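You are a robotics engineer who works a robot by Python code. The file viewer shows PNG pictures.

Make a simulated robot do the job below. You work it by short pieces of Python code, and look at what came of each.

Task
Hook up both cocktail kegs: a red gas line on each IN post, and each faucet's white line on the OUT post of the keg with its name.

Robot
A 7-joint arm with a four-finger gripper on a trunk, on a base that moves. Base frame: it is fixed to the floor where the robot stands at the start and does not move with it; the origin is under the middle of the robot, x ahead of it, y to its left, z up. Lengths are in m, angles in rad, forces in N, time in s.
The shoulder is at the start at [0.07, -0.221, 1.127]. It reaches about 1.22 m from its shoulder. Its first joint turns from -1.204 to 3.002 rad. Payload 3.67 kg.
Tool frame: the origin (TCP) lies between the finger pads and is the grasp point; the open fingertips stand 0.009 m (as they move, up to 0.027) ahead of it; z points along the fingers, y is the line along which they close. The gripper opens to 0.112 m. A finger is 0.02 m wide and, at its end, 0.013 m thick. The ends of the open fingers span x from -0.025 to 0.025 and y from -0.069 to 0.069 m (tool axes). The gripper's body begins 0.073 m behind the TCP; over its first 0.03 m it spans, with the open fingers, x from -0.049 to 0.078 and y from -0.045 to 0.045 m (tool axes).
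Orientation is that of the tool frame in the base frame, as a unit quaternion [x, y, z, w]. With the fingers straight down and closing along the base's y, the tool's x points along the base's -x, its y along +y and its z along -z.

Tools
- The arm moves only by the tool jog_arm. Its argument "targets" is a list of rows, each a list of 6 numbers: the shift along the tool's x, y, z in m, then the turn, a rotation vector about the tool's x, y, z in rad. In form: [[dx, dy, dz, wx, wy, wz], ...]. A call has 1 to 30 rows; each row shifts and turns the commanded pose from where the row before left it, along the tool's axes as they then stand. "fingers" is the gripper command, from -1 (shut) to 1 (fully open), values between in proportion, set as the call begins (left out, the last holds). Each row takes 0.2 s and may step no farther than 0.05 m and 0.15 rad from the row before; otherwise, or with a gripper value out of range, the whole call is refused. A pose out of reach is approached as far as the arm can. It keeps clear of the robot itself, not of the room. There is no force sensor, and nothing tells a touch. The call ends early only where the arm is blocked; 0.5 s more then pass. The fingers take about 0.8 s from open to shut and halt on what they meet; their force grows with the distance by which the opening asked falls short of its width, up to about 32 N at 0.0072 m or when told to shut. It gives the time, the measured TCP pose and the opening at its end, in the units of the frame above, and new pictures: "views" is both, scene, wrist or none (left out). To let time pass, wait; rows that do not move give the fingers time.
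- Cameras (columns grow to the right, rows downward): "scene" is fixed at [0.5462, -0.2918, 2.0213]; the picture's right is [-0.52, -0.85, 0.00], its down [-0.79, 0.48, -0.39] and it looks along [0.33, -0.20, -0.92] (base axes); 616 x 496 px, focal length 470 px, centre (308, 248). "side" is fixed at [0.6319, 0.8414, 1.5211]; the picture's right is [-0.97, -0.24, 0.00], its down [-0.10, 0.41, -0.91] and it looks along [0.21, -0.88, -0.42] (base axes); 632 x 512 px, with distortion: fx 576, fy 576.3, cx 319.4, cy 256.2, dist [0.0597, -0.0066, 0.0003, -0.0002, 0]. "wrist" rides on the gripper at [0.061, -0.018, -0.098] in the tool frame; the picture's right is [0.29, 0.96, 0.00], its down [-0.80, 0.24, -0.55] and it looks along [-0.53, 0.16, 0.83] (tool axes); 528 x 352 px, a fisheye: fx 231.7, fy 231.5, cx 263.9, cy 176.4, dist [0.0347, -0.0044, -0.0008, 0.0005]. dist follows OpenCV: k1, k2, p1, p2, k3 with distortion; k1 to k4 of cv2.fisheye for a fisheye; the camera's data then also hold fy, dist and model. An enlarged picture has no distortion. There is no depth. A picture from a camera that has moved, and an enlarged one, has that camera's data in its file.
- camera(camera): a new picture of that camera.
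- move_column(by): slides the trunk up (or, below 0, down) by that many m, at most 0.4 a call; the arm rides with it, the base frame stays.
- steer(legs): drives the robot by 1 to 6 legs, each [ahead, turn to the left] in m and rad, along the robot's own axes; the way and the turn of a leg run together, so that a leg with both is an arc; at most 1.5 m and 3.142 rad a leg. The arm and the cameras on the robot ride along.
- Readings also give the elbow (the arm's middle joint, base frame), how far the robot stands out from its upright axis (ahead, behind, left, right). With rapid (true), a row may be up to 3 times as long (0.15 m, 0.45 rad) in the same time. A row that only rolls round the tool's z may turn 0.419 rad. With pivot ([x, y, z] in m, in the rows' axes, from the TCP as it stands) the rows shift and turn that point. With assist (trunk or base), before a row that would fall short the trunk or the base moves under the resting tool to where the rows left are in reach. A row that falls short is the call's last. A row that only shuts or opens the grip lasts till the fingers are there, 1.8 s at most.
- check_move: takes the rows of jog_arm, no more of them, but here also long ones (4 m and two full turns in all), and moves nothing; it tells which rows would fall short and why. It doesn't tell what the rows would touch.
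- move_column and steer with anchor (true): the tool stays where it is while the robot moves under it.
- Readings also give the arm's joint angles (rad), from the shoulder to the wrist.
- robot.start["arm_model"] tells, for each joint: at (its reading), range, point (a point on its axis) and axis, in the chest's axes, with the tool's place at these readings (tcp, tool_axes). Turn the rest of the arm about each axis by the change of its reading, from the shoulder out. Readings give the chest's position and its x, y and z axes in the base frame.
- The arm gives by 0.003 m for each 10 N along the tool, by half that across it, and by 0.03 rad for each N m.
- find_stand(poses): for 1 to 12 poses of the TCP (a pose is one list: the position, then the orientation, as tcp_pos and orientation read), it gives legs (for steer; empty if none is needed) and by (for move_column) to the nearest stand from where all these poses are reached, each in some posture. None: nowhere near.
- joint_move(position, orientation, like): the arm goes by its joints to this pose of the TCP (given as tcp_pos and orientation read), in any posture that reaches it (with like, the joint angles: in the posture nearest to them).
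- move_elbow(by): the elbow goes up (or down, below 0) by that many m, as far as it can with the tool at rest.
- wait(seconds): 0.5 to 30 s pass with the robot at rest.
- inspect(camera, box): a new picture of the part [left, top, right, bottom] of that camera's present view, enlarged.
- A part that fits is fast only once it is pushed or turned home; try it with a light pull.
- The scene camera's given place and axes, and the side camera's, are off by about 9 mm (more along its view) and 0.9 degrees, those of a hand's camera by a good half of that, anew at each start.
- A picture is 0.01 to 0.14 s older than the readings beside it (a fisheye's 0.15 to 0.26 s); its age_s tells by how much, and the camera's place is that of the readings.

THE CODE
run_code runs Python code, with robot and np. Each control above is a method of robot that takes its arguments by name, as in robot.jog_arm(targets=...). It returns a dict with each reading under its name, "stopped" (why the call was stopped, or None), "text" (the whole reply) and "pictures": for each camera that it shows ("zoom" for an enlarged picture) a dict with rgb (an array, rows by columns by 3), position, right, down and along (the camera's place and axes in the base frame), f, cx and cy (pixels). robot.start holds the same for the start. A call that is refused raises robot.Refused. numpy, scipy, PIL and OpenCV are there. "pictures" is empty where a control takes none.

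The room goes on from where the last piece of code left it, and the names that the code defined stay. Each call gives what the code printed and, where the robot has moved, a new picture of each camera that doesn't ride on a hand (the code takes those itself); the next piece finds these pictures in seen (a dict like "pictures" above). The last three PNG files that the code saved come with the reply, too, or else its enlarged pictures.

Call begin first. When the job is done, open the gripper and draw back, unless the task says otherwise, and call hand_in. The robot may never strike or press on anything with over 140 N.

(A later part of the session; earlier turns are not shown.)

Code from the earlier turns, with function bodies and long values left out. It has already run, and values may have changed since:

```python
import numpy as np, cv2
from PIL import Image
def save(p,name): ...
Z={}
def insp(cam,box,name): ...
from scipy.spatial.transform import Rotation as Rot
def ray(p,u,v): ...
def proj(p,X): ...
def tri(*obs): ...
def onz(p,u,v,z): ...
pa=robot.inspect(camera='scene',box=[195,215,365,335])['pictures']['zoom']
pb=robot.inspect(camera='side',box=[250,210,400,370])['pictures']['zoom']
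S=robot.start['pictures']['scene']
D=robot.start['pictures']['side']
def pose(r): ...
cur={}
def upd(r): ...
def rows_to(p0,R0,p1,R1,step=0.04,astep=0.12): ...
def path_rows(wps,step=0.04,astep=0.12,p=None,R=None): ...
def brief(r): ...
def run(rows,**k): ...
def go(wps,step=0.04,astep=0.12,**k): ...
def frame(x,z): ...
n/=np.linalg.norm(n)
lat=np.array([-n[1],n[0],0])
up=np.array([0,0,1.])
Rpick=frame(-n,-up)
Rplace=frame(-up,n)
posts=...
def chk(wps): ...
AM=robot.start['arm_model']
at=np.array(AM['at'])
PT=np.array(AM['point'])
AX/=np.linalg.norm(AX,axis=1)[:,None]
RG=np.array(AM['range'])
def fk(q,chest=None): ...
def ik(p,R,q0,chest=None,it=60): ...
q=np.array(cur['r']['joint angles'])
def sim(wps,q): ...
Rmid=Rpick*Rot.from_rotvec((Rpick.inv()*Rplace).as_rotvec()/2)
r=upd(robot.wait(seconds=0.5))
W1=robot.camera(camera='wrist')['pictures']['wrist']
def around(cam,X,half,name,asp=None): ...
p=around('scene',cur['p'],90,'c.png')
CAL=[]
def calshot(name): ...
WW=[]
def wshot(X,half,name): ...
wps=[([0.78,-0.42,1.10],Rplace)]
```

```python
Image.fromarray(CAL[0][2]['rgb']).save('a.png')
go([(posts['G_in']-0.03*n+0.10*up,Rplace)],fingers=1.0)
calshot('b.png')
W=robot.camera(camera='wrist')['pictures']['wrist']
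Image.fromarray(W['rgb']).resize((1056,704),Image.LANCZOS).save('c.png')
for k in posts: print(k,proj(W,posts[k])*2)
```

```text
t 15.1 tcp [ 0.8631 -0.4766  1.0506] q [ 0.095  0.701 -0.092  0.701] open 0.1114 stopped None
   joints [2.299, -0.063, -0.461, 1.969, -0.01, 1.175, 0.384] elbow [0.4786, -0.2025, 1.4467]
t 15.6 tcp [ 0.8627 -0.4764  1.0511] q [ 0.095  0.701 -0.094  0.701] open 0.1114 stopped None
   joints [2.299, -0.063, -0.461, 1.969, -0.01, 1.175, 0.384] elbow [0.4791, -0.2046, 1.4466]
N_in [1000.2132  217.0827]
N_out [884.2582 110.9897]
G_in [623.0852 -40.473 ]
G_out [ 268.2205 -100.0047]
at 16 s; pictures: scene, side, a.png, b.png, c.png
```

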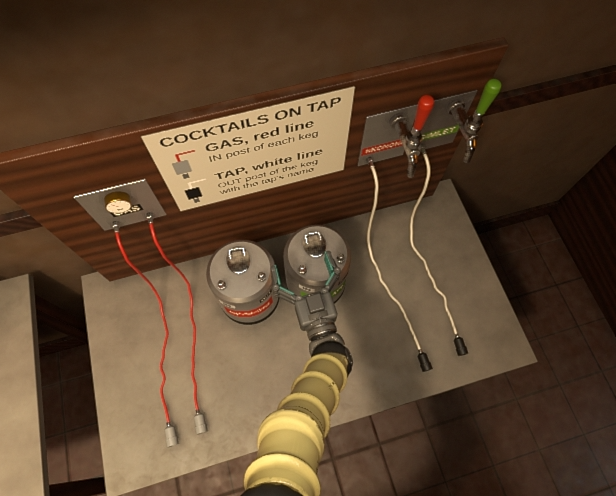

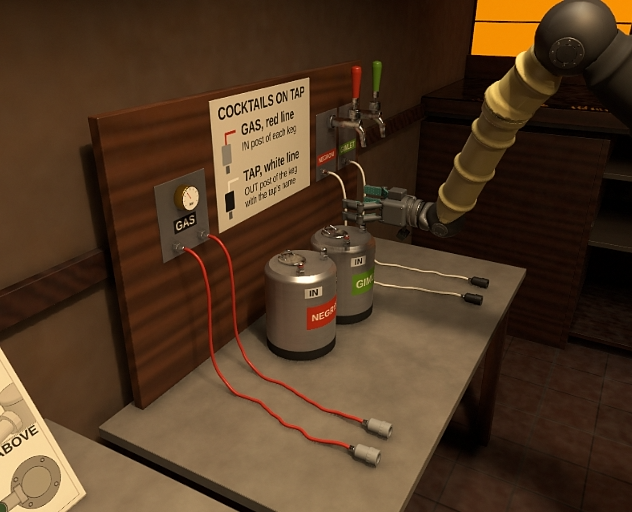

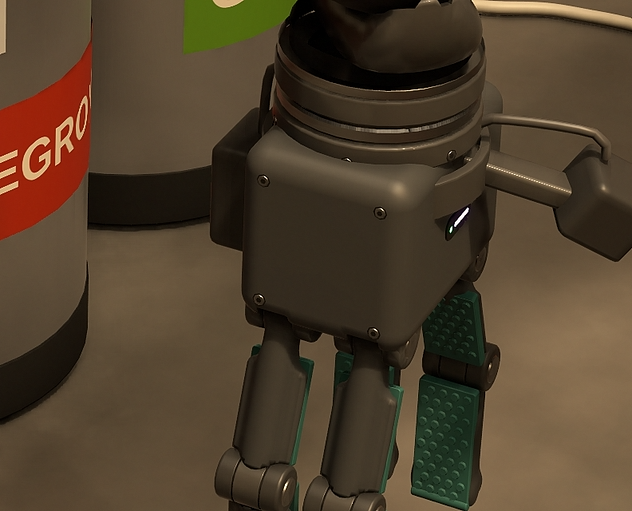

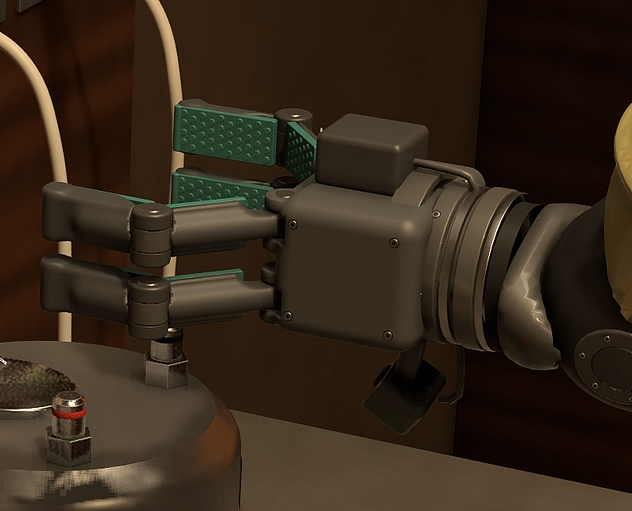

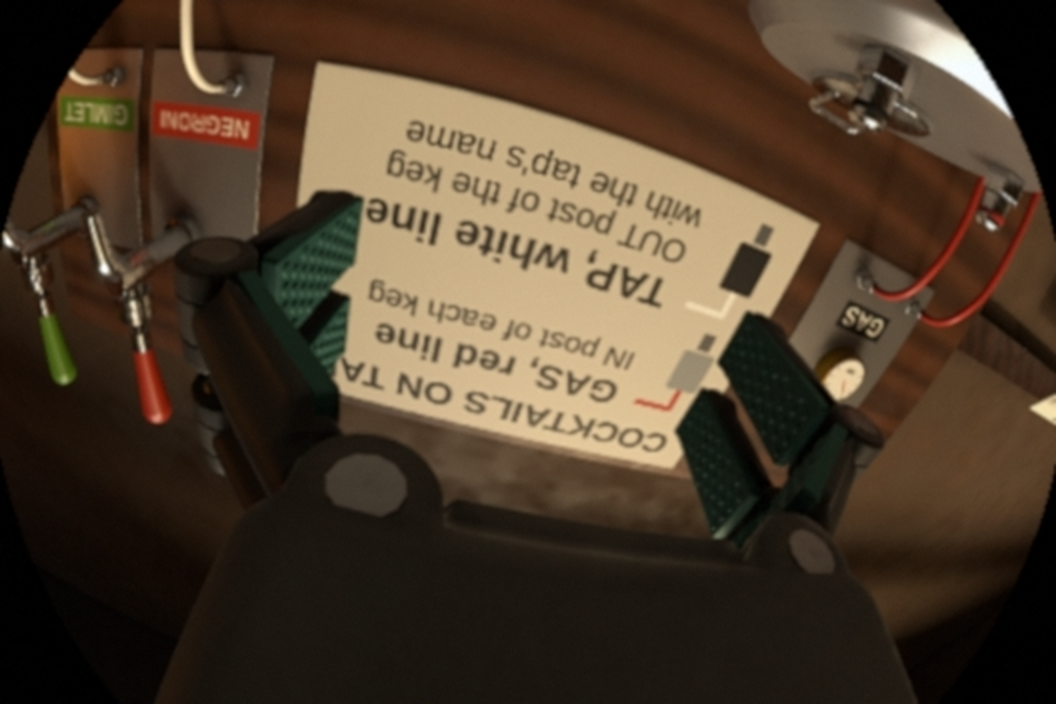

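```python
PV={}
def postview(k,back,dz,side=0):
    go([(posts[k]-back*n+dz*up+side*lat,Rplace)],step=0.03)
    upd(robot.wait(seconds=0.6))
    W=robot.camera(camera='wrist')['pictures']['wrist']
    out=[]
    for kk in posts:
        u,v=proj(W,posts[kk]-0.01*up)
        if kk==k:
            p=around('wrist',posts[kk]-0.01*up,45,'tmp.png'); PV[(k,back,dz,side)]=(cur['p'].copy(),cur['R'],p,W); print(k,proj(p,posts[k]))
    return p,W
ims=[];ws=[]
go([(posts['G_in']-0.07*n+0.10*up,Rplace)])
for k in ['G_out','G_in','N_out','N_in']:
    p,W=postview(k,0.05,0.05); ims.append(p['rgb']); ws.append(W['rgb'])
    if k=='N_in': calshot('c.png')
print([i.shape for i in ims])
def grid(ims,name,cols=2):
    h=max(i.shape[0] for i in ims);w=max(i.shape[1] for i in ims);rows=(len(ims)+cols-1)//cols
    G=np.zeros((h*rows,w*cols,3),np.uint8)
    for j,i in enumerate(ims): G[(j//cols)*h:(j//cols)*h+i.shape[0],(j%cols)*w:(j%cols)*w+i.shape[1]]=i
    Image.fromarray(G).save(name)
grid(ims,'a.png');grid(ws,'b.png')
```

```text
t 17.2 tcp [ 0.8208 -0.4733  1.0512] q [ 0.098  0.699 -0.098  0.701] open 0.1114 stopped None
   joints [2.33, -0.07, -0.464, 2.068, -0.007, 1.248, 0.379] elbow [0.4675, -0.2031, 1.459]
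t 18.5 tcp [ 0.8183 -0.5718  1.0006] q [ 0.096  0.699 -0.096  0.702] open 0.1114 stopped None
   joints [2.215, 0.086, -0.55, 1.953, -0.133, 1.312, 0.421] elbow [0.5041, -0.2828, 1.4141]
G_out [213.767  390.2379]
t 20.3 tcp [ 0.8442 -0.4765  1.0006] q [ 0.095  0.702 -0.096  0.699] open 0.1114 stopped None
   joints [2.234, -0.04, -0.442, 1.995, 0.016, 1.265, 0.361] elbow [0.5007, -0.2163, 1.4213]
G_in [218.7184 388.6658]
t 22.1 tcp [ 0.8753 -0.3765  1.    ] q [ 0.094  0.702 -0.095  0.699] open 0.1114 stopped None
   joints [2.241, -0.168, -0.33, 1.976, 0.188, 1.199, 0.295] elbow [0.4945, -0.1478, 1.4189]
N_out [216.8416 386.0958]
t 24.0 tcp [ 0.9108 -0.2898  1.0032] q [ 0.096  0.702 -0.096  0.699] open 0.1114 stopped None
   joints [2.265, -0.171, -0.154, 1.908, 0.323, 1.15, 0.101] elbow [0.4877, -0.1388, 1.4301]
N_in [213.5758 393.2681]
t 25.1 tcp [ 0.9104 -0.291   1.0037] q [ 0.095  0.702 -0.095  0.7  ] open 0.1114 stopped None
   joints [2.265, -0.171, -0.154, 1.909, 0.321, 1.15, 0.103] elbow [0.4877, -0.1388, 1.4301]
[(528, 528, 3), (528, 528, 3), (528, 528, 3), (528, 528, 3)]
at 25 s; pictures: scene, side, c.png, a.png, b.png
```

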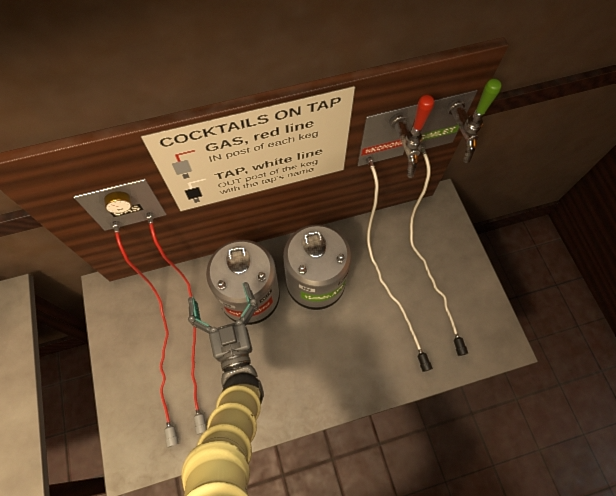

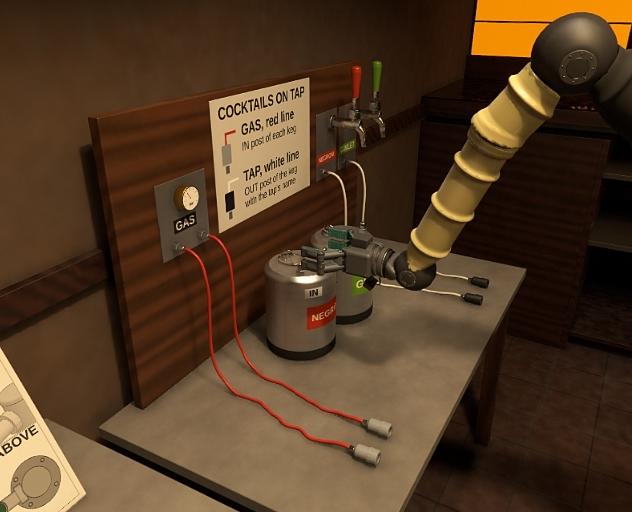

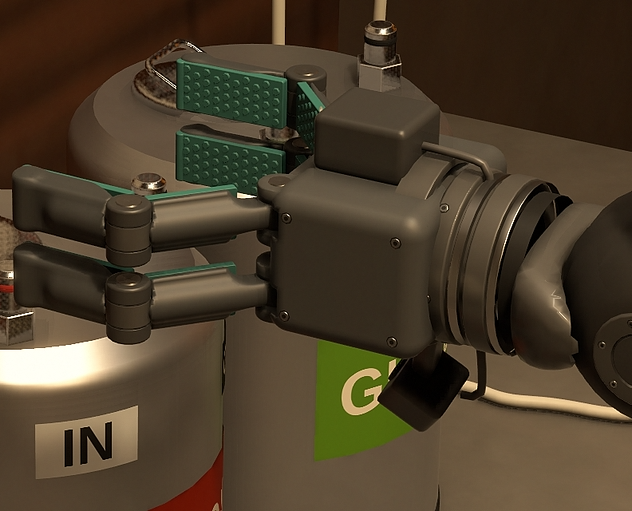

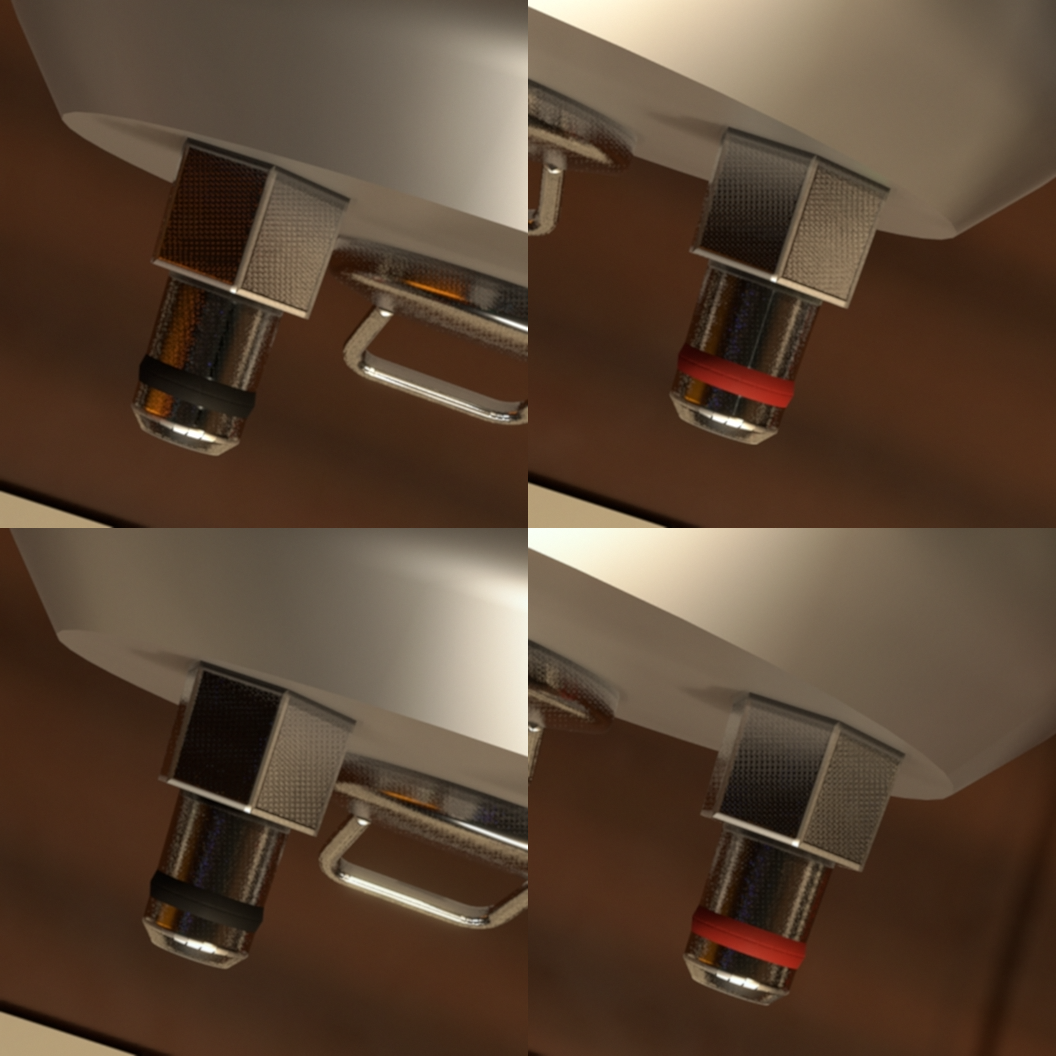

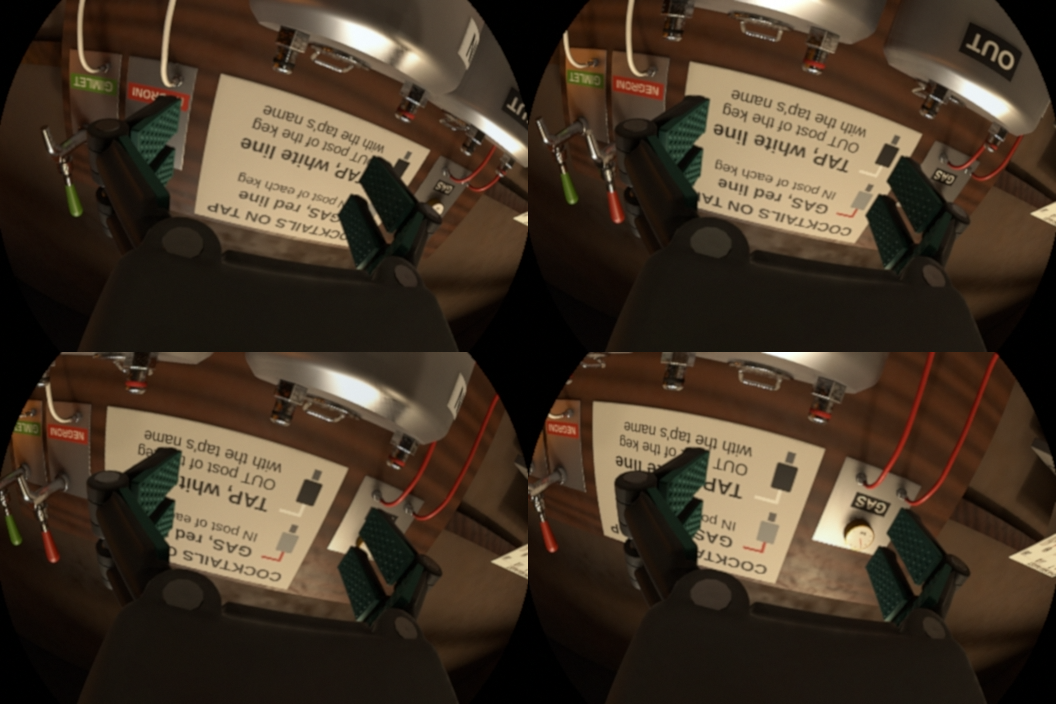

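```python
from scipy.optimize import least_squares
def zoomdata(cam,box): return robot.inspect(camera=cam,box=box)['pictures']['zoom']
zs0=zoomdata('side',[390,190,540,350]); zsc_g=zoomdata('scene',[140,395,240,470]); zsd_g=zoomdata('side',[335,400,415,480]); zsc_w=zoomdata('scene',[395,315,495,390])
zsc_t=zoomdata('scene',[345,70,515,200]); zsd_t=zoomdata('side',[195,60,400,240])
poses=[(np.array([0.6271,0.1134,1.1109]),Rot.from_quat([0,1,0,0]))]+[(c[0],c[1]) for c in CAL]
scr=[(0,zs0,[(242,145),(341,154),(233,241),(328,250)]),
(1,CAL[0][2],[(263,180),(380,213),(259,299),(374,333)]),
(2,CAL[1][2],[(280,185),(383,199),(271,301),(373,316)]),
(3,CAL[2][2],[(407,232),(398,332),(295,213),(288,312)]),
(4,CAL[3][2],[(394,243),(388,335),(293,224),(287,316)]),
(5,CAL[4][2],[(396,243),(392,342),(286,218),(284,316)])]
obs=[] # cam, pic, poseidx, name, uv, sigma
for nme,a,b in [('N_in',(93,275),(237,170)),('N_out',(240,244),(312,123)),('G_in',(389,218),(384,80)),('G_out',(530,178),(436,40))]:
    obs+=[('scene',pa,None,nme,a,1.5),('side',pb,None,nme,b,1.5)]
obs.append(('side',CAL[3][2],None,'G_in',(69,395),1.5));obs.append(('side',CAL[4][2],None,'G_out',(381,24),1.5));obs.append(('side',CAL[4][2],None,'N_out',(149,177),1.5))
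for nme,a,b,c in [('g1m',(202,329),(339,372),(346,272)),('g1t',(180,205),(180,315),(297,378)),('g2m',(381,250),(415,202),(167,238)),('g2t',(359,128),(266,147),(131,352))]:
    s=2 if nme[2]=='m' else 5
    obs+=[('scene',zsc_g,None,nme,a,s),('side',zsd_g,None,nme,b,s),('wrist',WW[0][2],1,nme,c,s)]
for nme,a,b in [('t1',(98,358),(403,318)),('t2',(288,312),(464,287)),('s1',(237,398),(504,243)),('s2',(441,345),(559,217))]:
    obs+=[('scene',zsc_t,None,nme,a,4),('side',zsd_t,None,nme,b,4)]
zz=dict(G_out=(180,443),G_in=(191,433),N_out=(191,430),N_in=(203,467))
ff=dict(G_out=dict(G_in=(407,120)),G_in=dict(G_out=(144,40),N_out=(401,118),N_in=(461,151)),N_out=dict(G_in=(134,40),N_in=(395,114)),N_in=dict(N_out=(145,37)))
for key,(P,R,p,W) in PV.items():
    k=key[0];poses.append((P,R));i=len(poses)-1
    obs.append(('wrist',p,i,k,zz[k],2.5))
    for kk,uv in ff[k].items(): obs.append(('wrist',W,i,kk,uv,1.5))
def adj(p,dt,dr,about=None):
    q=dict(p);Rr=Rot.from_rotvec(dr)
    for a in('right','down','along'): q[a]=Rr.apply(p[a])
    q['position']=p['position']+dt if about is None else about+Rr.apply(p['position']-about)+dt
    return q
def bundle():
    names=sorted({o[3] for o in obs})
    X0=[tri(*[(o[1],*o[4]) for o in obs if o[3]==nm])[0] for nm in names]
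    x0=np.r_[np.zeros(18),[0.021,0.035,-0.125,-0.08],np.zeros(6*len(poses)),np.ravel(X0)]
    o1=22+6*len(poses)
    def res(x,show=False):
        c=dict(scene=x[0:6],side=x[6:12],wrist=x[12:18]);a,b,z1,z2=x[18:22];dp=x[22:o1].reshape(-1,6);X=dict(zip(names,x[o1:].reshape(-1,3)))
        out=[c['scene'][:3]/0.008,c['scene'][3:]/0.012,c['side'][:3]/0.008,c['side'][3:]/0.012,c['wrist'][:3]/0.004,c['wrist'][3:]/0.007,np.ravel(dp[:,:3])/0.0005,np.ravel(dp[:,3:])/0.003]
        for i,p,uvs in scr:
            P,R=poses[i];P=P+dp[i,:3];R=Rot.from_rotvec(dp[i,3:])*R;q=adj(p,c['side'][:3],c['side'][3:])
            for s,uv in zip([(-a,b,z1),(a,b,z1),(-a,b,z2),(a,b,z2)],uvs):
                e=proj(q,P+R.apply(s))-uv;out.append(e/1.0)
                if show:print('scr',i,np.round(e,1),end=';')
        for cam,p,i,nm,uv,s in obs:
            if cam=='wrist':
                P,R=poses[i];q=adj(adj(p,R.apply(c[cam][:3]),R.apply(c[cam][3:])),dp[i,:3],dp[i,3:],P)
            else:q=adj(p,c[cam][:3],c[cam][3:])
            e=proj(q,X[nm])-uv;out.append(e/s)
            if show:print(cam,nm,np.round(e,1),end=';')
        return np.concatenate(out)
    sol=least_squares(res,x0,x_scale=0.01);res(sol.x,True);x=sol.x
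    sd=np.sqrt(np.diag(np.linalg.inv(sol.jac.T@sol.jac)))
    print('\ncost',sol.cost);print(x[:18].reshape(3,6));print(sd[:18].reshape(3,6));print(x[18:22])
    X=dict(zip(names,x[o1:].reshape(-1,3)))
    for nm,s in zip(names,sd[o1:].reshape(-1,3)):print(nm,X[nm],s)
    return dict(scene=x[0:6],side=x[6:12],wrist=x[12:18]),X,x[18:22]
CC,XX,SCR=bundle()
def fix(p,cam,R=None):
    c=CC[cam]
    if cam=='wrist':
        R=cur['R'] if R is None else R
        return adj(p,R.apply(c[:3]),R.apply(c[3:]))
    return adj(p,c[:3],c[3:])
Image.fromarray(np.zeros((8,8,3),np.uint8)).save('a.png')
```

```text
scr 0 [-0.5 -0.4];scr 0 [-0.1 -0.2];scr 0 [-0.8 -0.1];scr 0 [1.1 0.9];scr 1 [0.3 0.4];scr 1 [-0.2 -0.6];scr 1 [0.3 0.4];scr 1 [-0.1 -0.2];scr 2 [-0.1 -0.2];scr 2 [ 0.  -0.6];scr 2 [0.3 0.2];scr 2 [-0.3  0.3];scr 3 [-0.1  0. ];scr 3 [0.1 0.3];scr 3 [0.3 0.5];scr 3 [0.  0.5];scr 4 [-0.3 -0.5];scr 4 [-0.4  0. ];scr 4 [-0.4  0.1];scr 4 [ 0.7 -0.5];scr 5 [-0.6 -0.1];scr 5 [-0.2 -0.2];scr 5 [0.4 0.1];scr 5 [ 0.3 -0.2];scene N_in [-1.5  0.2];side N_in [ 0.4 -1.9];scene N_out [0.1 0.1];side N_out [ 0.2 -1.8];scene G_in [0.8 0.1];side G_in [ 0.3 -0.8];scene G_out [ 0.6 -0.1];side G_out [ 0.7 -1.4];side G_in [0.1 1.7];side G_out [-1.   0.4];side N_out [-0.4  0.9];scene g1m [ 0.1 -0.7];side g1m [0.3 0.1];wrist g1m [ 0.4 -0. ];scene g1t [-0.3 -1. ];side g1t [1.2 0.5];wrist g1t [0.1 1. ];scene g2m [-0.   0.7];side g2m [-0.1  0. ];wrist g2m [-0.5  0.5];scene g2t [ 0.3 -0.7];side g2t [ 0.1 -0.2];wrist g2t [ 0.8 -0.4];scene t1 [0.6 0.8];side t1 [-1.4 -0.6];scene t2 [0.5 0.7];side t2 [-1.3 -0.5];scene s1 [-1.  -1.5];side s1 [2.8 1.1];scene s2 [-0.7 -1.1];side s2 [2.  0.7];wrist G_out [ 1.1 -0.6];wrist G_in [-2.9 -0.2];wrist G_in [1.1 0.2];wrist G_out [-1.8  1. ];wrist N_out [-2.2 -0.6];wrist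 N_in [0.2 0.1];wrist N_out [1.8 0.4];wrist G_in [-0.1  1.2];wrist N_in [-0.4  2.8];wrist N_in [-0.1 -2. ];wrist N_out [-2.2 -0.6];
cost 28.375973338690994
[[-0.0025  0.0024  0.0086 -0.0016  0.0004 -0.0017]
 [ 0.0011  0.0036 -0.0025 -0.0052 -0.0003  0.0043]
 [ 0.004   0.0014 -0.0052  0.0085 -0.0002  0.0027]]
[[0.0064 0.0061 0.0031 0.0047 0.0053 0.0035]
 [0.0018 0.0035 0.0021 0.0014 0.002  0.0017]
 [0.0015 0.003  0.0013 0.005  0.0064 0.0039]]
[ 0.019   0.0471 -0.1294 -0.0875]
G_in [ 0.893  -0.4899  0.9536] [0.0015 0.003  0.0008]
G_out [ 0.8677 -0.5865  0.9542] [0.0016 0.003  0.0009]
N_in [ 0.9614 -0.2999  0.9546] [0.0014 0.003  0.0009]
N_out [ 0.9292 -0.3947  0.9539] [0.0014 0.003  0.0008]
g1m [0.725  0.006  0.7137] [0.0012 0.0031 0.0017]
g1t [ 0.7745 -0.0066  0.7127] [0.0016 0.0034 0.0025]
g2m [ 0.7131 -0.0714  0.7136] [0.0012 0.0031 0.0018]
g2t [ 0.7623 -0.0855  0.7133] [0.0016 0.0034 0.0027]
s1 [ 0.9027 -0.7827  1.1098] [0.0032 0.0054 0.0047]
s2 [ 0.8668 -0.9175  1.1083] [0.0034 0.0065 0.0052]
t1 [ 1.0065 -0.762   1.0318] [0.0036 0.0056 0.005 ]
t2 [ 0.9688 -0.8961  1.0312] [0.0038 0.0066 0.0055]
at 25 s; pictures: a.png
```

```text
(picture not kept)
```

```python
def tool_on_y(p,cam,P,R,uv,y):
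    o,d=ray(fix(p,cam,R),*uv);o=R.inv().apply(o-P);d=R.inv().apply(d);return o+d*(y-o[1])/d[1]
P,R=poses[0]
for uv in [(222,463),(293,472)]: print('0.030 outer',tool_on_y(zs0,'side',P,R,uv,0.028))
for uv in [(98,100),(98,149),(208,115),(207,163)]: print('0.068 pad',tool_on_y(CAL[2][2],'side',CAL[2][0],CAL[2][1],uv,-0.034))
for uv in [(175,103),(175,150),(277,119),(275,166)]: print('0.111 pad',tool_on_y(CAL[3][2],'side',CAL[3][0],CAL[3][1],uv,-0.0557))
# connector dimensions
q=fix(zsd_g,'side');dist=np.linalg.norm(XX['g2m']-q['position'])
print('m/px',dist/q['f'])
q=fix(zsc_g,'scene');
for a,b in [((338,215),(410,199)),((332,160),(394,143)),((344,252),(416,236))]: print('dia',np.linalg.norm(onz(q,*a,0.7135)-onz(q,*b,0.7135)))
for k in posts: posts[k]=XX[k].copy()
wps=[(posts['N_in']-0.12*n+0.10*up,Rplace),([0.78,-0.42,1.10],Rplace),([0.70,-0.40,1.10],Rpick),([0.72,-0.08,1.05],Rpick),([0.738,-0.078,0.80],Rpick)]
chk(wps)
```

```text
0.030 outer [-0.0143  0.028   0.0283]
0.030 outer [0.016  0.028  0.0282]
0.068 pad [-0.0242 -0.034   0.0262]
0.068 pad [-0.0043 -0.034   0.0251]
0.068 pad [-0.0252 -0.034  -0.0201]
0.068 pad [-0.0059 -0.034  -0.0209]
0.111 pad [-0.0231 -0.0557  0.011 ]
0.111 pad [-0.0023 -0.0557  0.0102]
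0.111 pad [-0.0235 -0.0557 -0.0359]
0.111 pad [-0.0029 -0.0557 -0.036 ]
m/px 0.0003271520041028217
dia 0.030697346205307945
dia 0.026803959666438008
dia 0.030557498633074588
every row is in reach
at 25 s; pictures: scene, side
```

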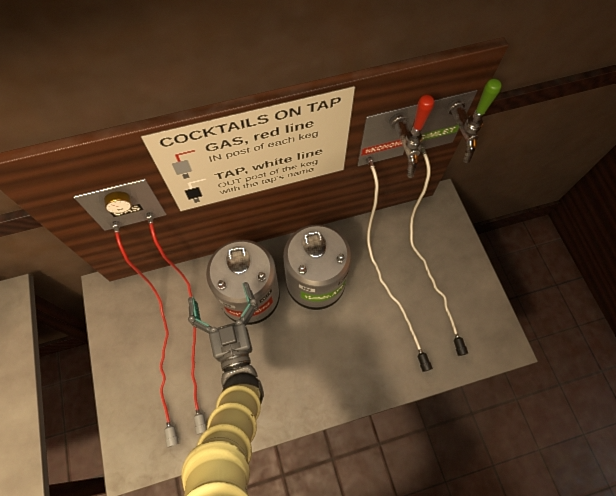

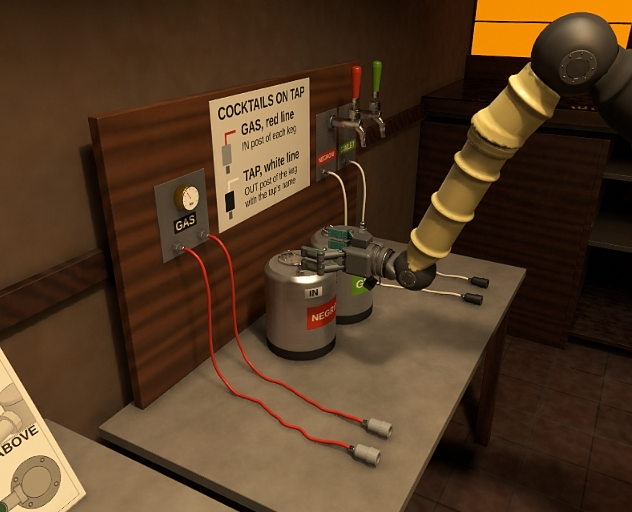

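```python
go(wps,fingers=0.1)
def settle(P,R,tol=0.0007,it=3,**k):
    for i in range(it):
        upd(robot.wait(seconds=0.5))
        e=np.array(P)-cur['p'];a=(R*cur['R'].inv()).magnitude()
        if np.linalg.norm(e)<tol and a<0.005:break
        upd(robot.jog_arm(targets=rows_to(cur['p'],cur['R'],P,R,0.02),**k))
    brief(cur['r'])
def pickpose(m,t,s=0.028,z=0.728):
    d=m-t;d[2]=0;d/=np.linalg.norm(d);P=m-d*s;P[2]=z
    return P,frame(d,-up)
Pg,Rg=pickpose(XX['g2m'].copy(),XX['g2t'].copy());print(Pg,Rg.as_quat())
go([(Pg+0.035*up,Rg)],step=0.02);settle(Pg+0.035*up,Rg)
p=around('wrist',Pg-0.014*up,130,'a.png');q=fix(p,'wrist');print(proj(q,XX['g2m']),proj(q,XX['g2t']))
p=around('side',Pg,53,'b.png')
```

```text
t 34.4 tcp [ 0.7399 -0.0817  0.795 ] q [ 0.135  0.991 -0.002  0.002] open 0.0615 stopped None
   joints [2.264, -0.185, 0.11, 1.768, 0.059, -0.482, 0.433] elbow [0.4856, -0.1227, 1.4239]
[ 0.74   -0.0791  0.728 ] [ 0.1392  0.9903 -0.     -0.    ]
t 35.8 tcp [ 0.7375 -0.0757  0.7654] q [ 0.14   0.99   0.    -0.002] open 0.0615 stopped None
   joints [2.213, -0.195, 0.108, 1.749, 0.066, -0.456, 0.442] elbow [0.498, -0.1195, 1.4043]
t 39.0 tcp [ 0.739  -0.0782  0.7635] q [ 0.139  0.99  -0.002  0.002] open 0.0615 stopped None
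   joints [2.213, -0.197, 0.105, 1.751, 0.065, -0.447, 0.442] elbow [0.4997, -0.1128, 1.3999]
[282.6573 223.5299] [248.863  329.1674]
at 39 s; pictures: scene, side, a.png, b.png
```

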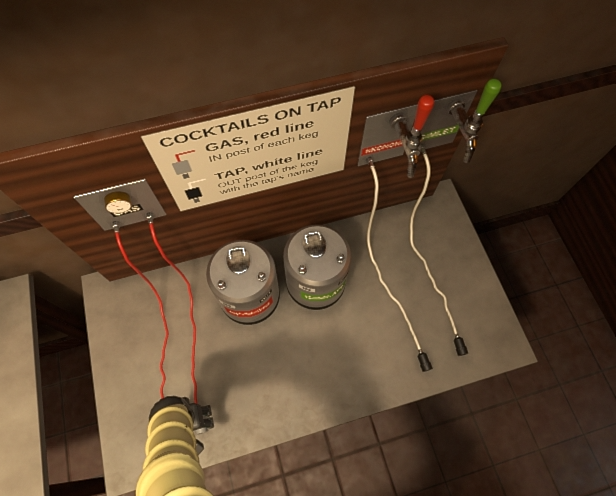

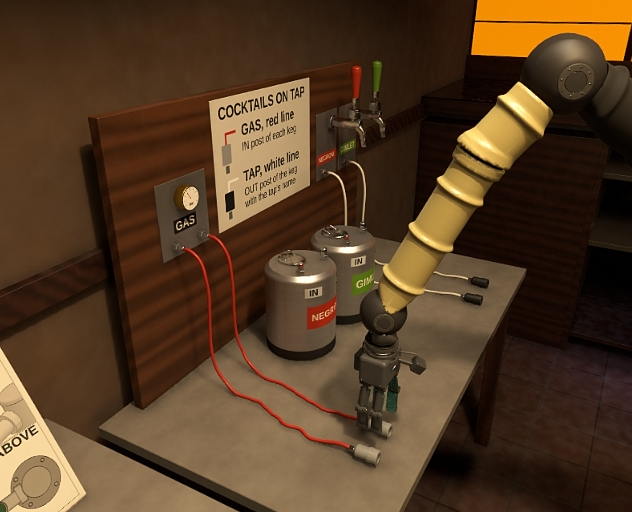

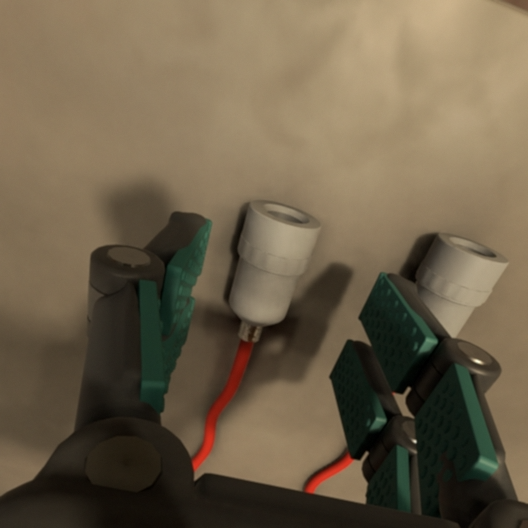

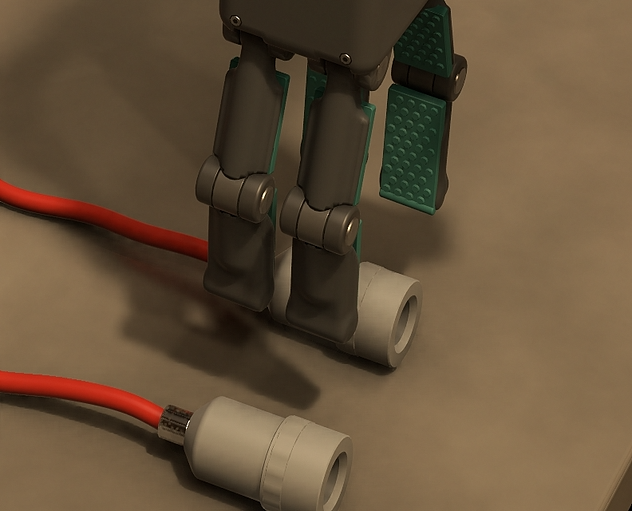

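```python
poses.append((cur['p'].copy(),cur['R']));i=len(poses)-1
wz=Z['a.png'];sz=Z['b.png']
obs+=[('wrist',wz,i,'g2m',(286,214),1.2),('wrist',wz,i,'g1m',(473,247),1.2),('side',sz,None,'g2m',(406,323),2),('side',sz,None,'g1m',(336,479),2)]
padobs=[(i,wz,(0.0245,0.03075),(383,272)),(i,wz,(0.0055,0.03075),(360,316)),(i,wz,(-0.0055,0.03075),(347,340)),(i,wz,(-0.0245,0.03075),(331,374)),(i,wz,(0.0245,-0.03075),(212,221))]
sidepad=[(i,sz,(0.0245,-0.03075),(433,213)),(i,sz,(0.0055,-0.03075),(380,198))]
scr.append((i,sz,[None,None,(236,20),(346,59)]))
def bundle(show=True):
    names=sorted({o[3] for o in obs})
    X0=[tri(*[(o[1],*o[4]) for o in obs if o[3]==nm])[0] for nm in names]
    x0=np.r_[np.zeros(18),[0.021,0.035,-0.125,-0.08,0.026],np.zeros(6*len(poses)),np.ravel(X0)]
    o1=23+6*len(poses)
    def res(x,show=False):
        c=dict(scene=x[0:6],side=x[6:12],wrist=x[12:18]);a,b,z1,z2,zt=x[18:23];dp=x[23:o1].reshape(-1,6);X=dict(zip(names,x[o1:].reshape(-1,3)))
        out=[c['scene'][:3]/0.008,c['scene'][3:]/0.012,c['side'][:3]/0.008,c['side'][3:]/0.012,c['wrist'][:3]/0.004,c['wrist'][3:]/0.007,np.ravel(dp[:,:3])/0.0005,np.ravel(dp[:,3:])/0.003,[(zt-0.026)/0.001]]
        def PR(i): return poses[i][0]+dp[i,:3],Rot.from_rotvec(dp[i,3:])*poses[i][1]
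        def wc(p,i):
            P,R=poses[i];return adj(adj(p,R.apply(c['wrist'][:3]),R.apply(c['wrist'][3:])),dp[i,:3],dp[i,3:],P)
        for i,p,uvs in scr:
            P,R=PR(i);q=adj(p,c['side'][:3],c['side'][3:])
            for s,uv in zip([(-a,b,z1),(a,b,z1),(-a,b,z2),(a,b,z2)],uvs):
                if uv is None: continue
                e=proj(q,P+R.apply(s))-uv;out.append(e/1.0)
        for L,cam in((padobs,'wrist'),(sidepad,'side')):
          for i,p,xy,uv in L:
            P,R=PR(i);q=wc(p,i) if cam=='wrist' else adj(p,c['side'][:3],c['side'][3:])
            e=proj(q,P+R.apply([*xy,zt]))-uv;out.append(e/2.0)
            if show:print('pad',cam,np.round(e,1),end=';')
        for cam,p,i,nm,uv,s in obs:
            q=wc(p,i) if cam=='wrist' else adj(p,c[cam][:3],c[cam][3:])
            e=proj(q,X[nm])-uv;out.append(e/s)
            if show and np.abs(e).max()>1.5*s:print(cam,nm,np.round(e,1),end=';')
        return np.concatenate(out)
    sol=least_squares(res,x0,x_scale=0.01);res(sol.x,show);x=sol.x
    sd=np.sqrt(np.diag(np.linalg.inv(sol.jac.T@sol.jac)))
    print('\ncost',sol.cost);print(x[:18].reshape(3,6));print(sd[:18].reshape(3,6));print(x[18:23])
    X=dict(zip(names,x[o1:].reshape(-1,3)))
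    for nm,s in zip(names,sd[o1:].reshape(-1,3)):print(nm,X[nm],s)
    return dict(scene=x[0:6],side=x[6:12],wrist=x[12:18]),X,x[18:23]
CC,XX,SCR=bundle()
```

```text
pad wrist [-2.9 -0.2];pad wrist [-1.5  0.6];pad wrist [ 0.3 -0.1];pad wrist [-1.3  2.2];pad wrist [0.4 1.4];pad side [-1.6  3.4];pad side [ 0.2 -0.3];side N_in [ 0.8 -2.9];side N_out [ 0.4 -2.4];wrist G_in [-2.7 -0.6];wrist N_in [-0.5  2.7];
cost 46.7628356706507
[[-0.0039  0.0028  0.0088 -0.0047  0.0011 -0.0051]
 [ 0.0035  0.0007 -0.0013 -0.0054  0.0012  0.0009]
 [ 0.0002 -0.0034 -0.0074  0.0091  0.012   0.0059]]
[[0.0064 0.0059 0.0028 0.0044 0.0052 0.0032]
 [0.0015 0.0017 0.0017 0.0013 0.0013 0.0012]
 [0.0009 0.0008 0.0009 0.0046 0.0052 0.0035]]
[ 0.019   0.041  -0.1297 -0.0878  0.0245]
G_in [ 0.8898 -0.4939  0.9552] [0.0008 0.0006 0.0005]
G_out [ 0.8643 -0.5905  0.9556] [0.0009 0.0007 0.0006]
N_in [ 0.9586 -0.304   0.9564] [0.0009 0.0006 0.0006]
N_out [ 0.9264 -0.3988  0.9555] [0.0008 0.0006 0.0005]
g1m [0.7236 0.0014 0.7143] [0.0006 0.0007 0.001 ]
g1t [ 0.7731 -0.0113  0.7129] [0.0013 0.0015 0.0022]
g2m [ 0.7113 -0.076   0.714 ] [0.0006 0.0007 0.0011]
g2t [ 0.7606 -0.0902  0.7137] [0.0013 0.0016 0.0024]
s1 [ 0.899  -0.7866  1.1111] [0.0029 0.0044 0.0047]
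s2 [ 0.8628 -0.9215  1.1096] [0.003  0.0056 0.0052]
t1 [ 1.0029 -0.7664  1.0328] [0.0034 0.0046 0.005 ]
t2 [ 0.9649 -0.9007  1.0323] [0.0035 0.0057 0.0055]
at 39 s; pictures: none, as the robot has not moved
```

```python
for k in posts: posts[k]=XX[k].copy()
def go(wps,step=0.04,astep=0.12,quiet=False,**k):
    rows=path_rows(wps,step,astep)
    for i in range(0,len(rows),30):
        r=upd(robot.jog_arm(targets=rows[i:i+30],**k))
        if r['stopped']: print('STOPPED',r['text']); break
    st=r['stopped'];r=upd(robot.wait(seconds=0.6))
    if not quiet: brief(r)
    return st
Pg,Rg=pickpose(XX['g2m'].copy(),XX['g2t'].copy(),z=0.7285);print(Pg,Rg.as_quat())
go([(Pg+0.03*up,Rg)],step=0.01)
go([(Pg,Rg)],step=0.008)
p=around('wrist',Pg-0.014*up,130,'a.png');q=fix(p,'wrist');print(proj(q,XX['g2m']),proj(q,XX['g2t']))
p=around('side',Pg,53,'b.png')
```

```text
[ 0.7382 -0.0838  0.7285] [ 0.1397  0.9902 -0.     -0.    ]
t 40.2 tcp [ 0.7382 -0.085   0.759 ] q [0.139 0.99  0.003 0.   ] open 0.0615 stopped None
   joints [2.204, -0.175, 0.105, 1.752, 0.061, -0.44, 0.428] elbow [0.5014, -0.1266, 1.3991]
t 42.0 tcp [ 0.7383 -0.085   0.7306] q [ 0.14   0.99   0.    -0.002] open 0.0615 stopped None
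   joints [2.155, -0.187, 0.094, 1.731, 0.063, -0.417, 0.431] elbow [0.5177, -0.1191, 1.3764]
[301.7274 193.7899] [256.5224 321.2316]
at 42 s; pictures: scene, side, a.png, b.png
```

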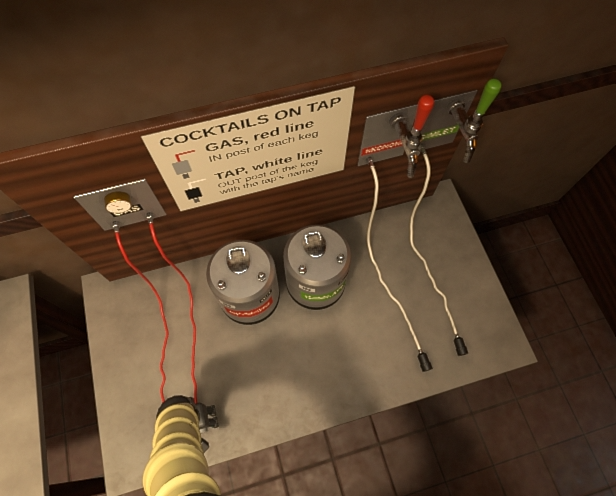

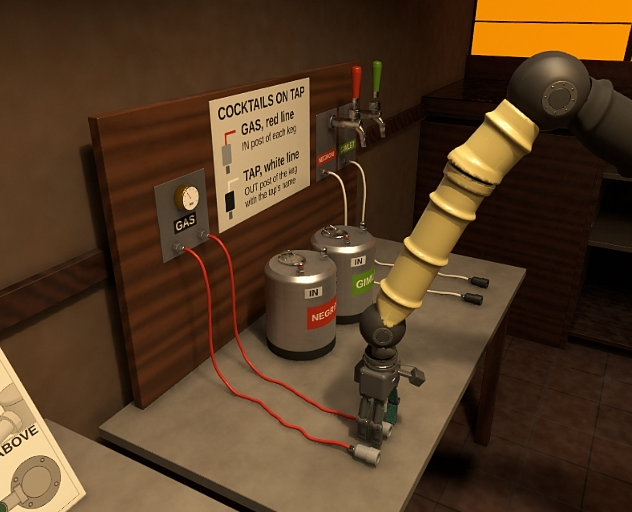

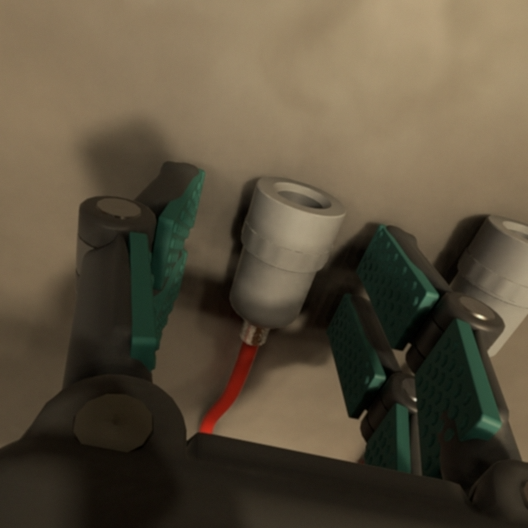

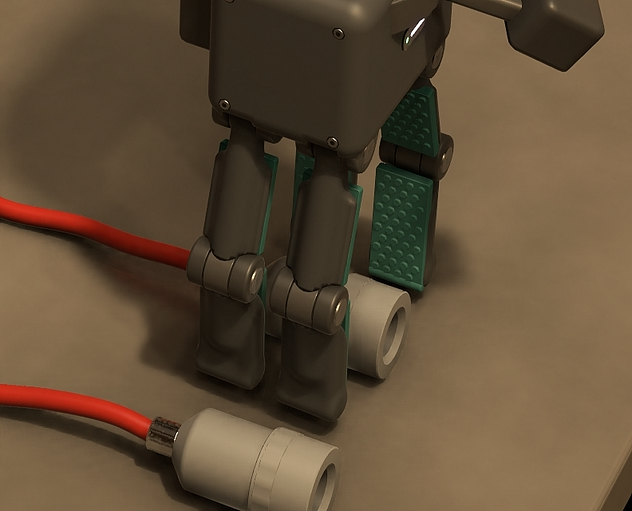

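```python
go([(Pg,Rg)],step=0.008)
def grip(f):
    r=upd(robot.jog_arm(targets=[[0]*6],fingers=f));r=upd(robot.wait(seconds=0.5));print('opening',r['opening']);return r
grip(-0.35);grip(-1)
p=around('side',Pg,53,'a.png')
go([(cur['p']+0.04*up,None)],step=0.01)
p=around('wrist',cur['p']+cur['R'].apply([0.01,0,0.014]),90,'b.png')
p=around('side',cur['p'],53,'c.png')
```

```text
t 43.0 tcp [ 0.7385 -0.0831  0.7289] q [ 0.14   0.99   0.    -0.002] open 0.0615 stopped None
   joints [2.152, -0.19, 0.094, 1.73, 0.063, -0.415, 0.433] elbow [0.517, -0.1209, 1.3786]
opening 0.0362
opening 0.0278
t 47.3 tcp [ 0.7372 -0.0837  0.7672] q [ 0.142  0.99  -0.001  0.   ] open 0.0278 stopped None
   joints [2.22, -0.187, 0.103, 1.758, 0.068, -0.45, 0.436] elbow [0.4964, -0.1221, 1.408]
at 47 s; pictures: scene, side, a.png, b.png, c.png
```

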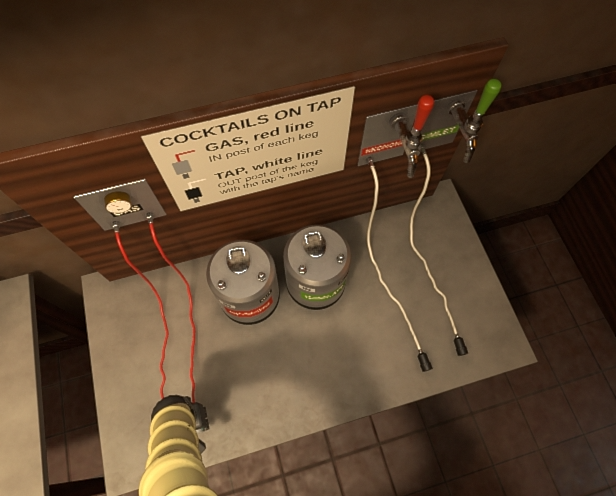

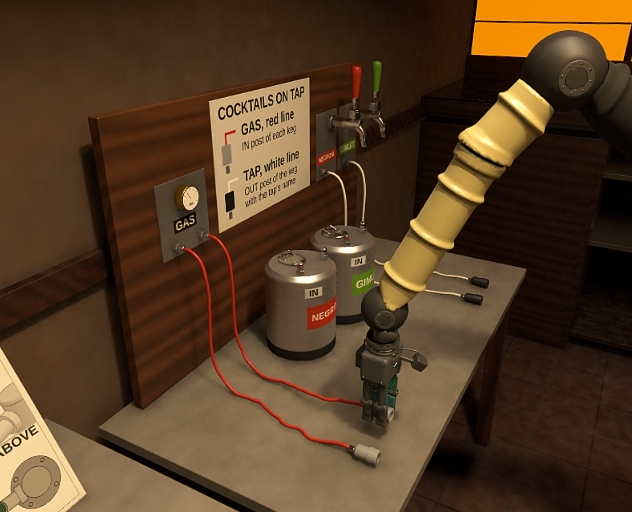

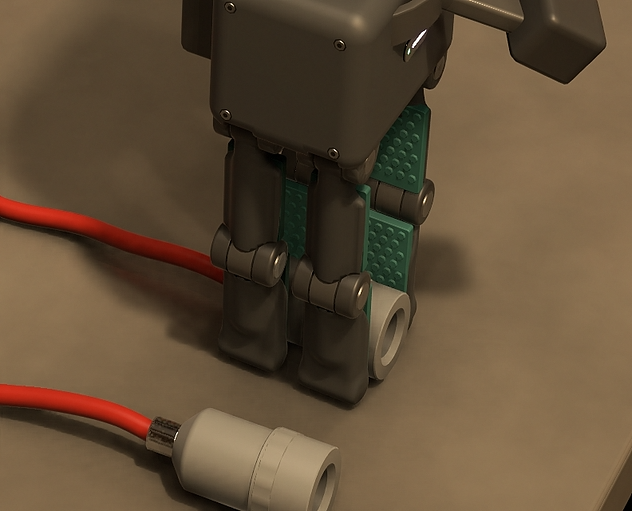

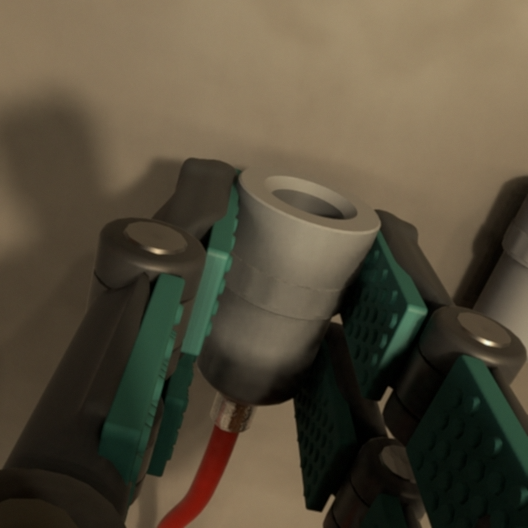

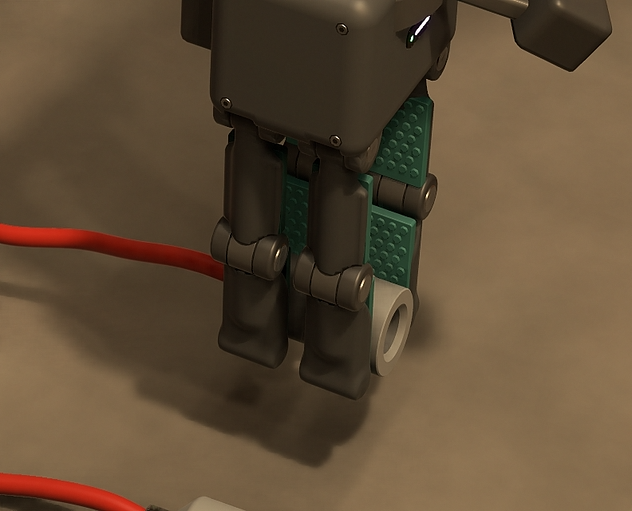

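```python
def Rp(yaw): return frame([-np.cos(yaw),-np.sin(yaw),0],-up)
def Rh(yaw): return frame(-up,[np.cos(yaw),np.sin(yaw),0])
for yaw in (0.0,0.1,0.2,0.3):
    wps=[([0.735,-0.09,1.05],Rp(yaw)),([0.76,-0.09,1.20],Rh(yaw)),([0.74,-0.25,1.28],Rh(-0.05)),([0.76,-0.46,1.26],Rplace)]
    print(yaw,end=' ');print(robot.check_move(targets=path_rows(wps,step=0.05,astep=0.15))['text'])
```

```text
0.0 every row is in reach
0.1 every row is in reach
0.2 every row is in reach
0.3 every row is in reach
at 47 s; pictures: scene, side
```

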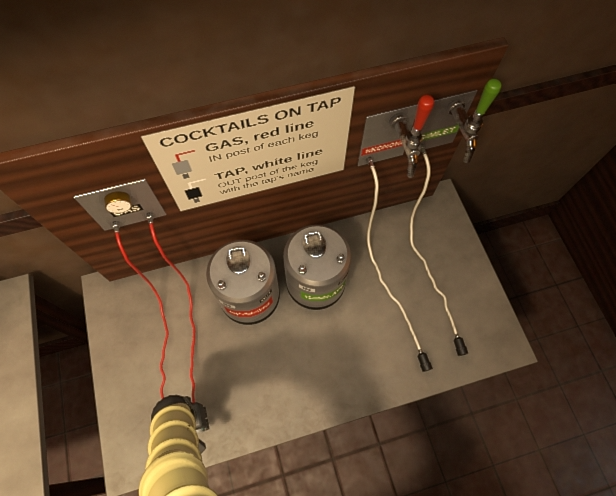

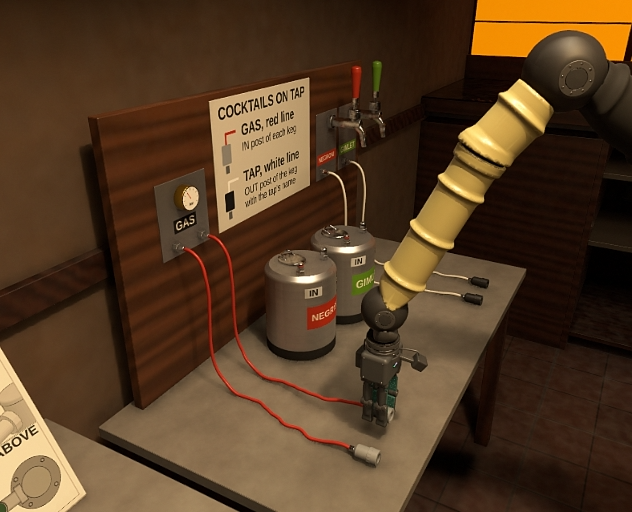

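```python
go([([0.735,-0.09,1.05],Rp(0.1))],step=0.03)
go([([0.77,-0.10,1.18],Rh(0.1))],step=0.03,astep=0.1)
p=around('wrist',cur['p']+cur['R'].apply([0.01,0,0.014]),90,'b.png')
p=around('side',cur['p'],60,'c.png')
```

```text
t 50.6 tcp [ 0.7363 -0.0867  1.0505] q [-0.049  0.999  0.001  0.001] open 0.0278 stopped None
   joints [2.616, -0.047, 0.218, 1.763, -0.089, -0.853, 0.173] elbow [0.3594, -0.186, 1.5608]
t 55.0 tcp [ 0.7694 -0.1013  1.1805] q [-0.037  0.706  0.036  0.706] open 0.0278 stopped None
   joints [2.759, -0.159, 0.14, 2.267, 0.096, 1.093, 0.047] elbow [0.2951, -0.1351, 1.59]
at 55 s; pictures: scene, side, b.png, c.png
```

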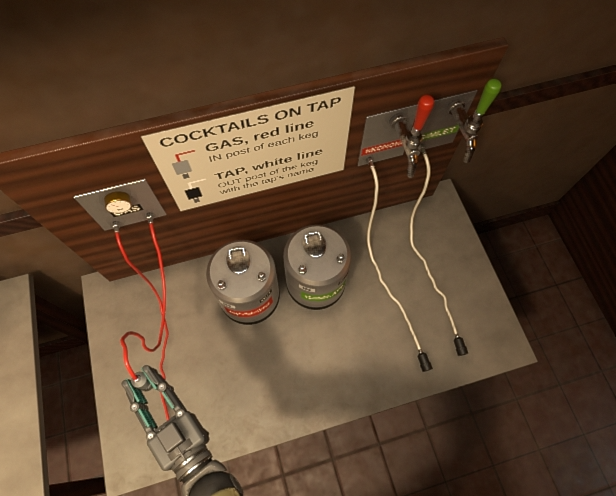

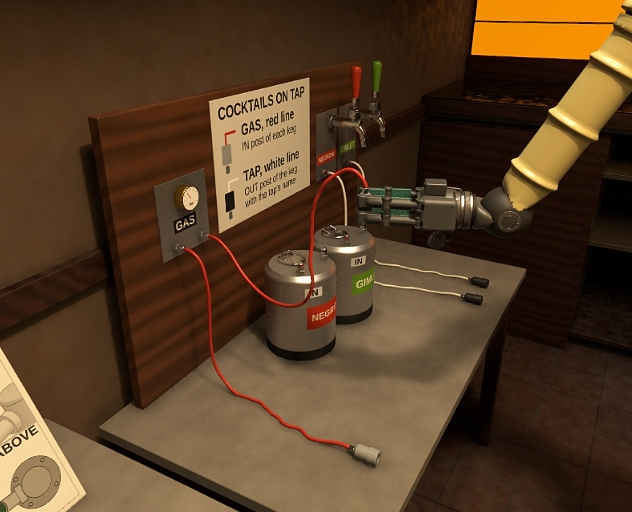

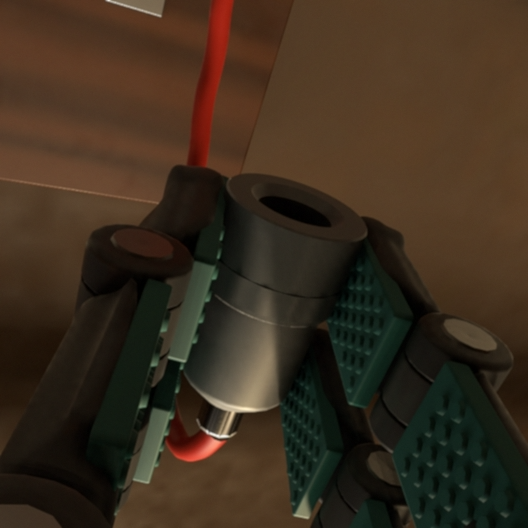

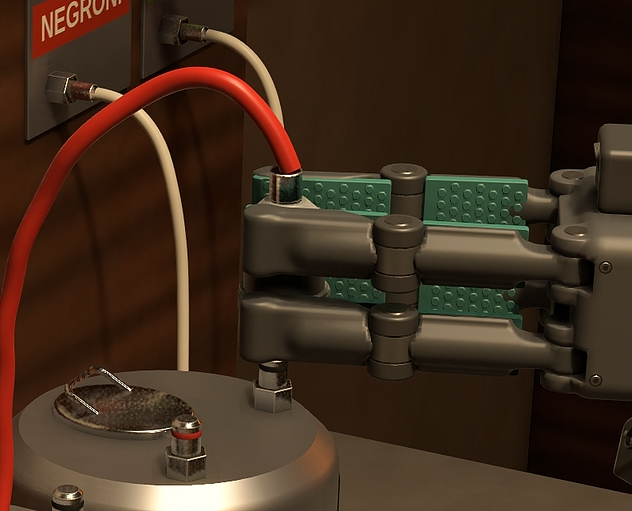

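```python
wps=[([0.74,-0.12,1.31],Rh(0.1)),([0.73,-0.30,1.32],Rh(-0.1))]
chk(wps);go(wps,step=0.03)
```

```text
every row is in reach
t 59.1 tcp [ 0.7305 -0.3012  1.319 ] q [ 0.036  0.706 -0.035  0.706] open 0.0278 stopped None
   joints [2.964, 0.756, 0.346, 2.283, 0.36, 0.953, -1.025] elbow [0.1732, -0.5677, 1.5004]
at 59 s; pictures: scene, side
```

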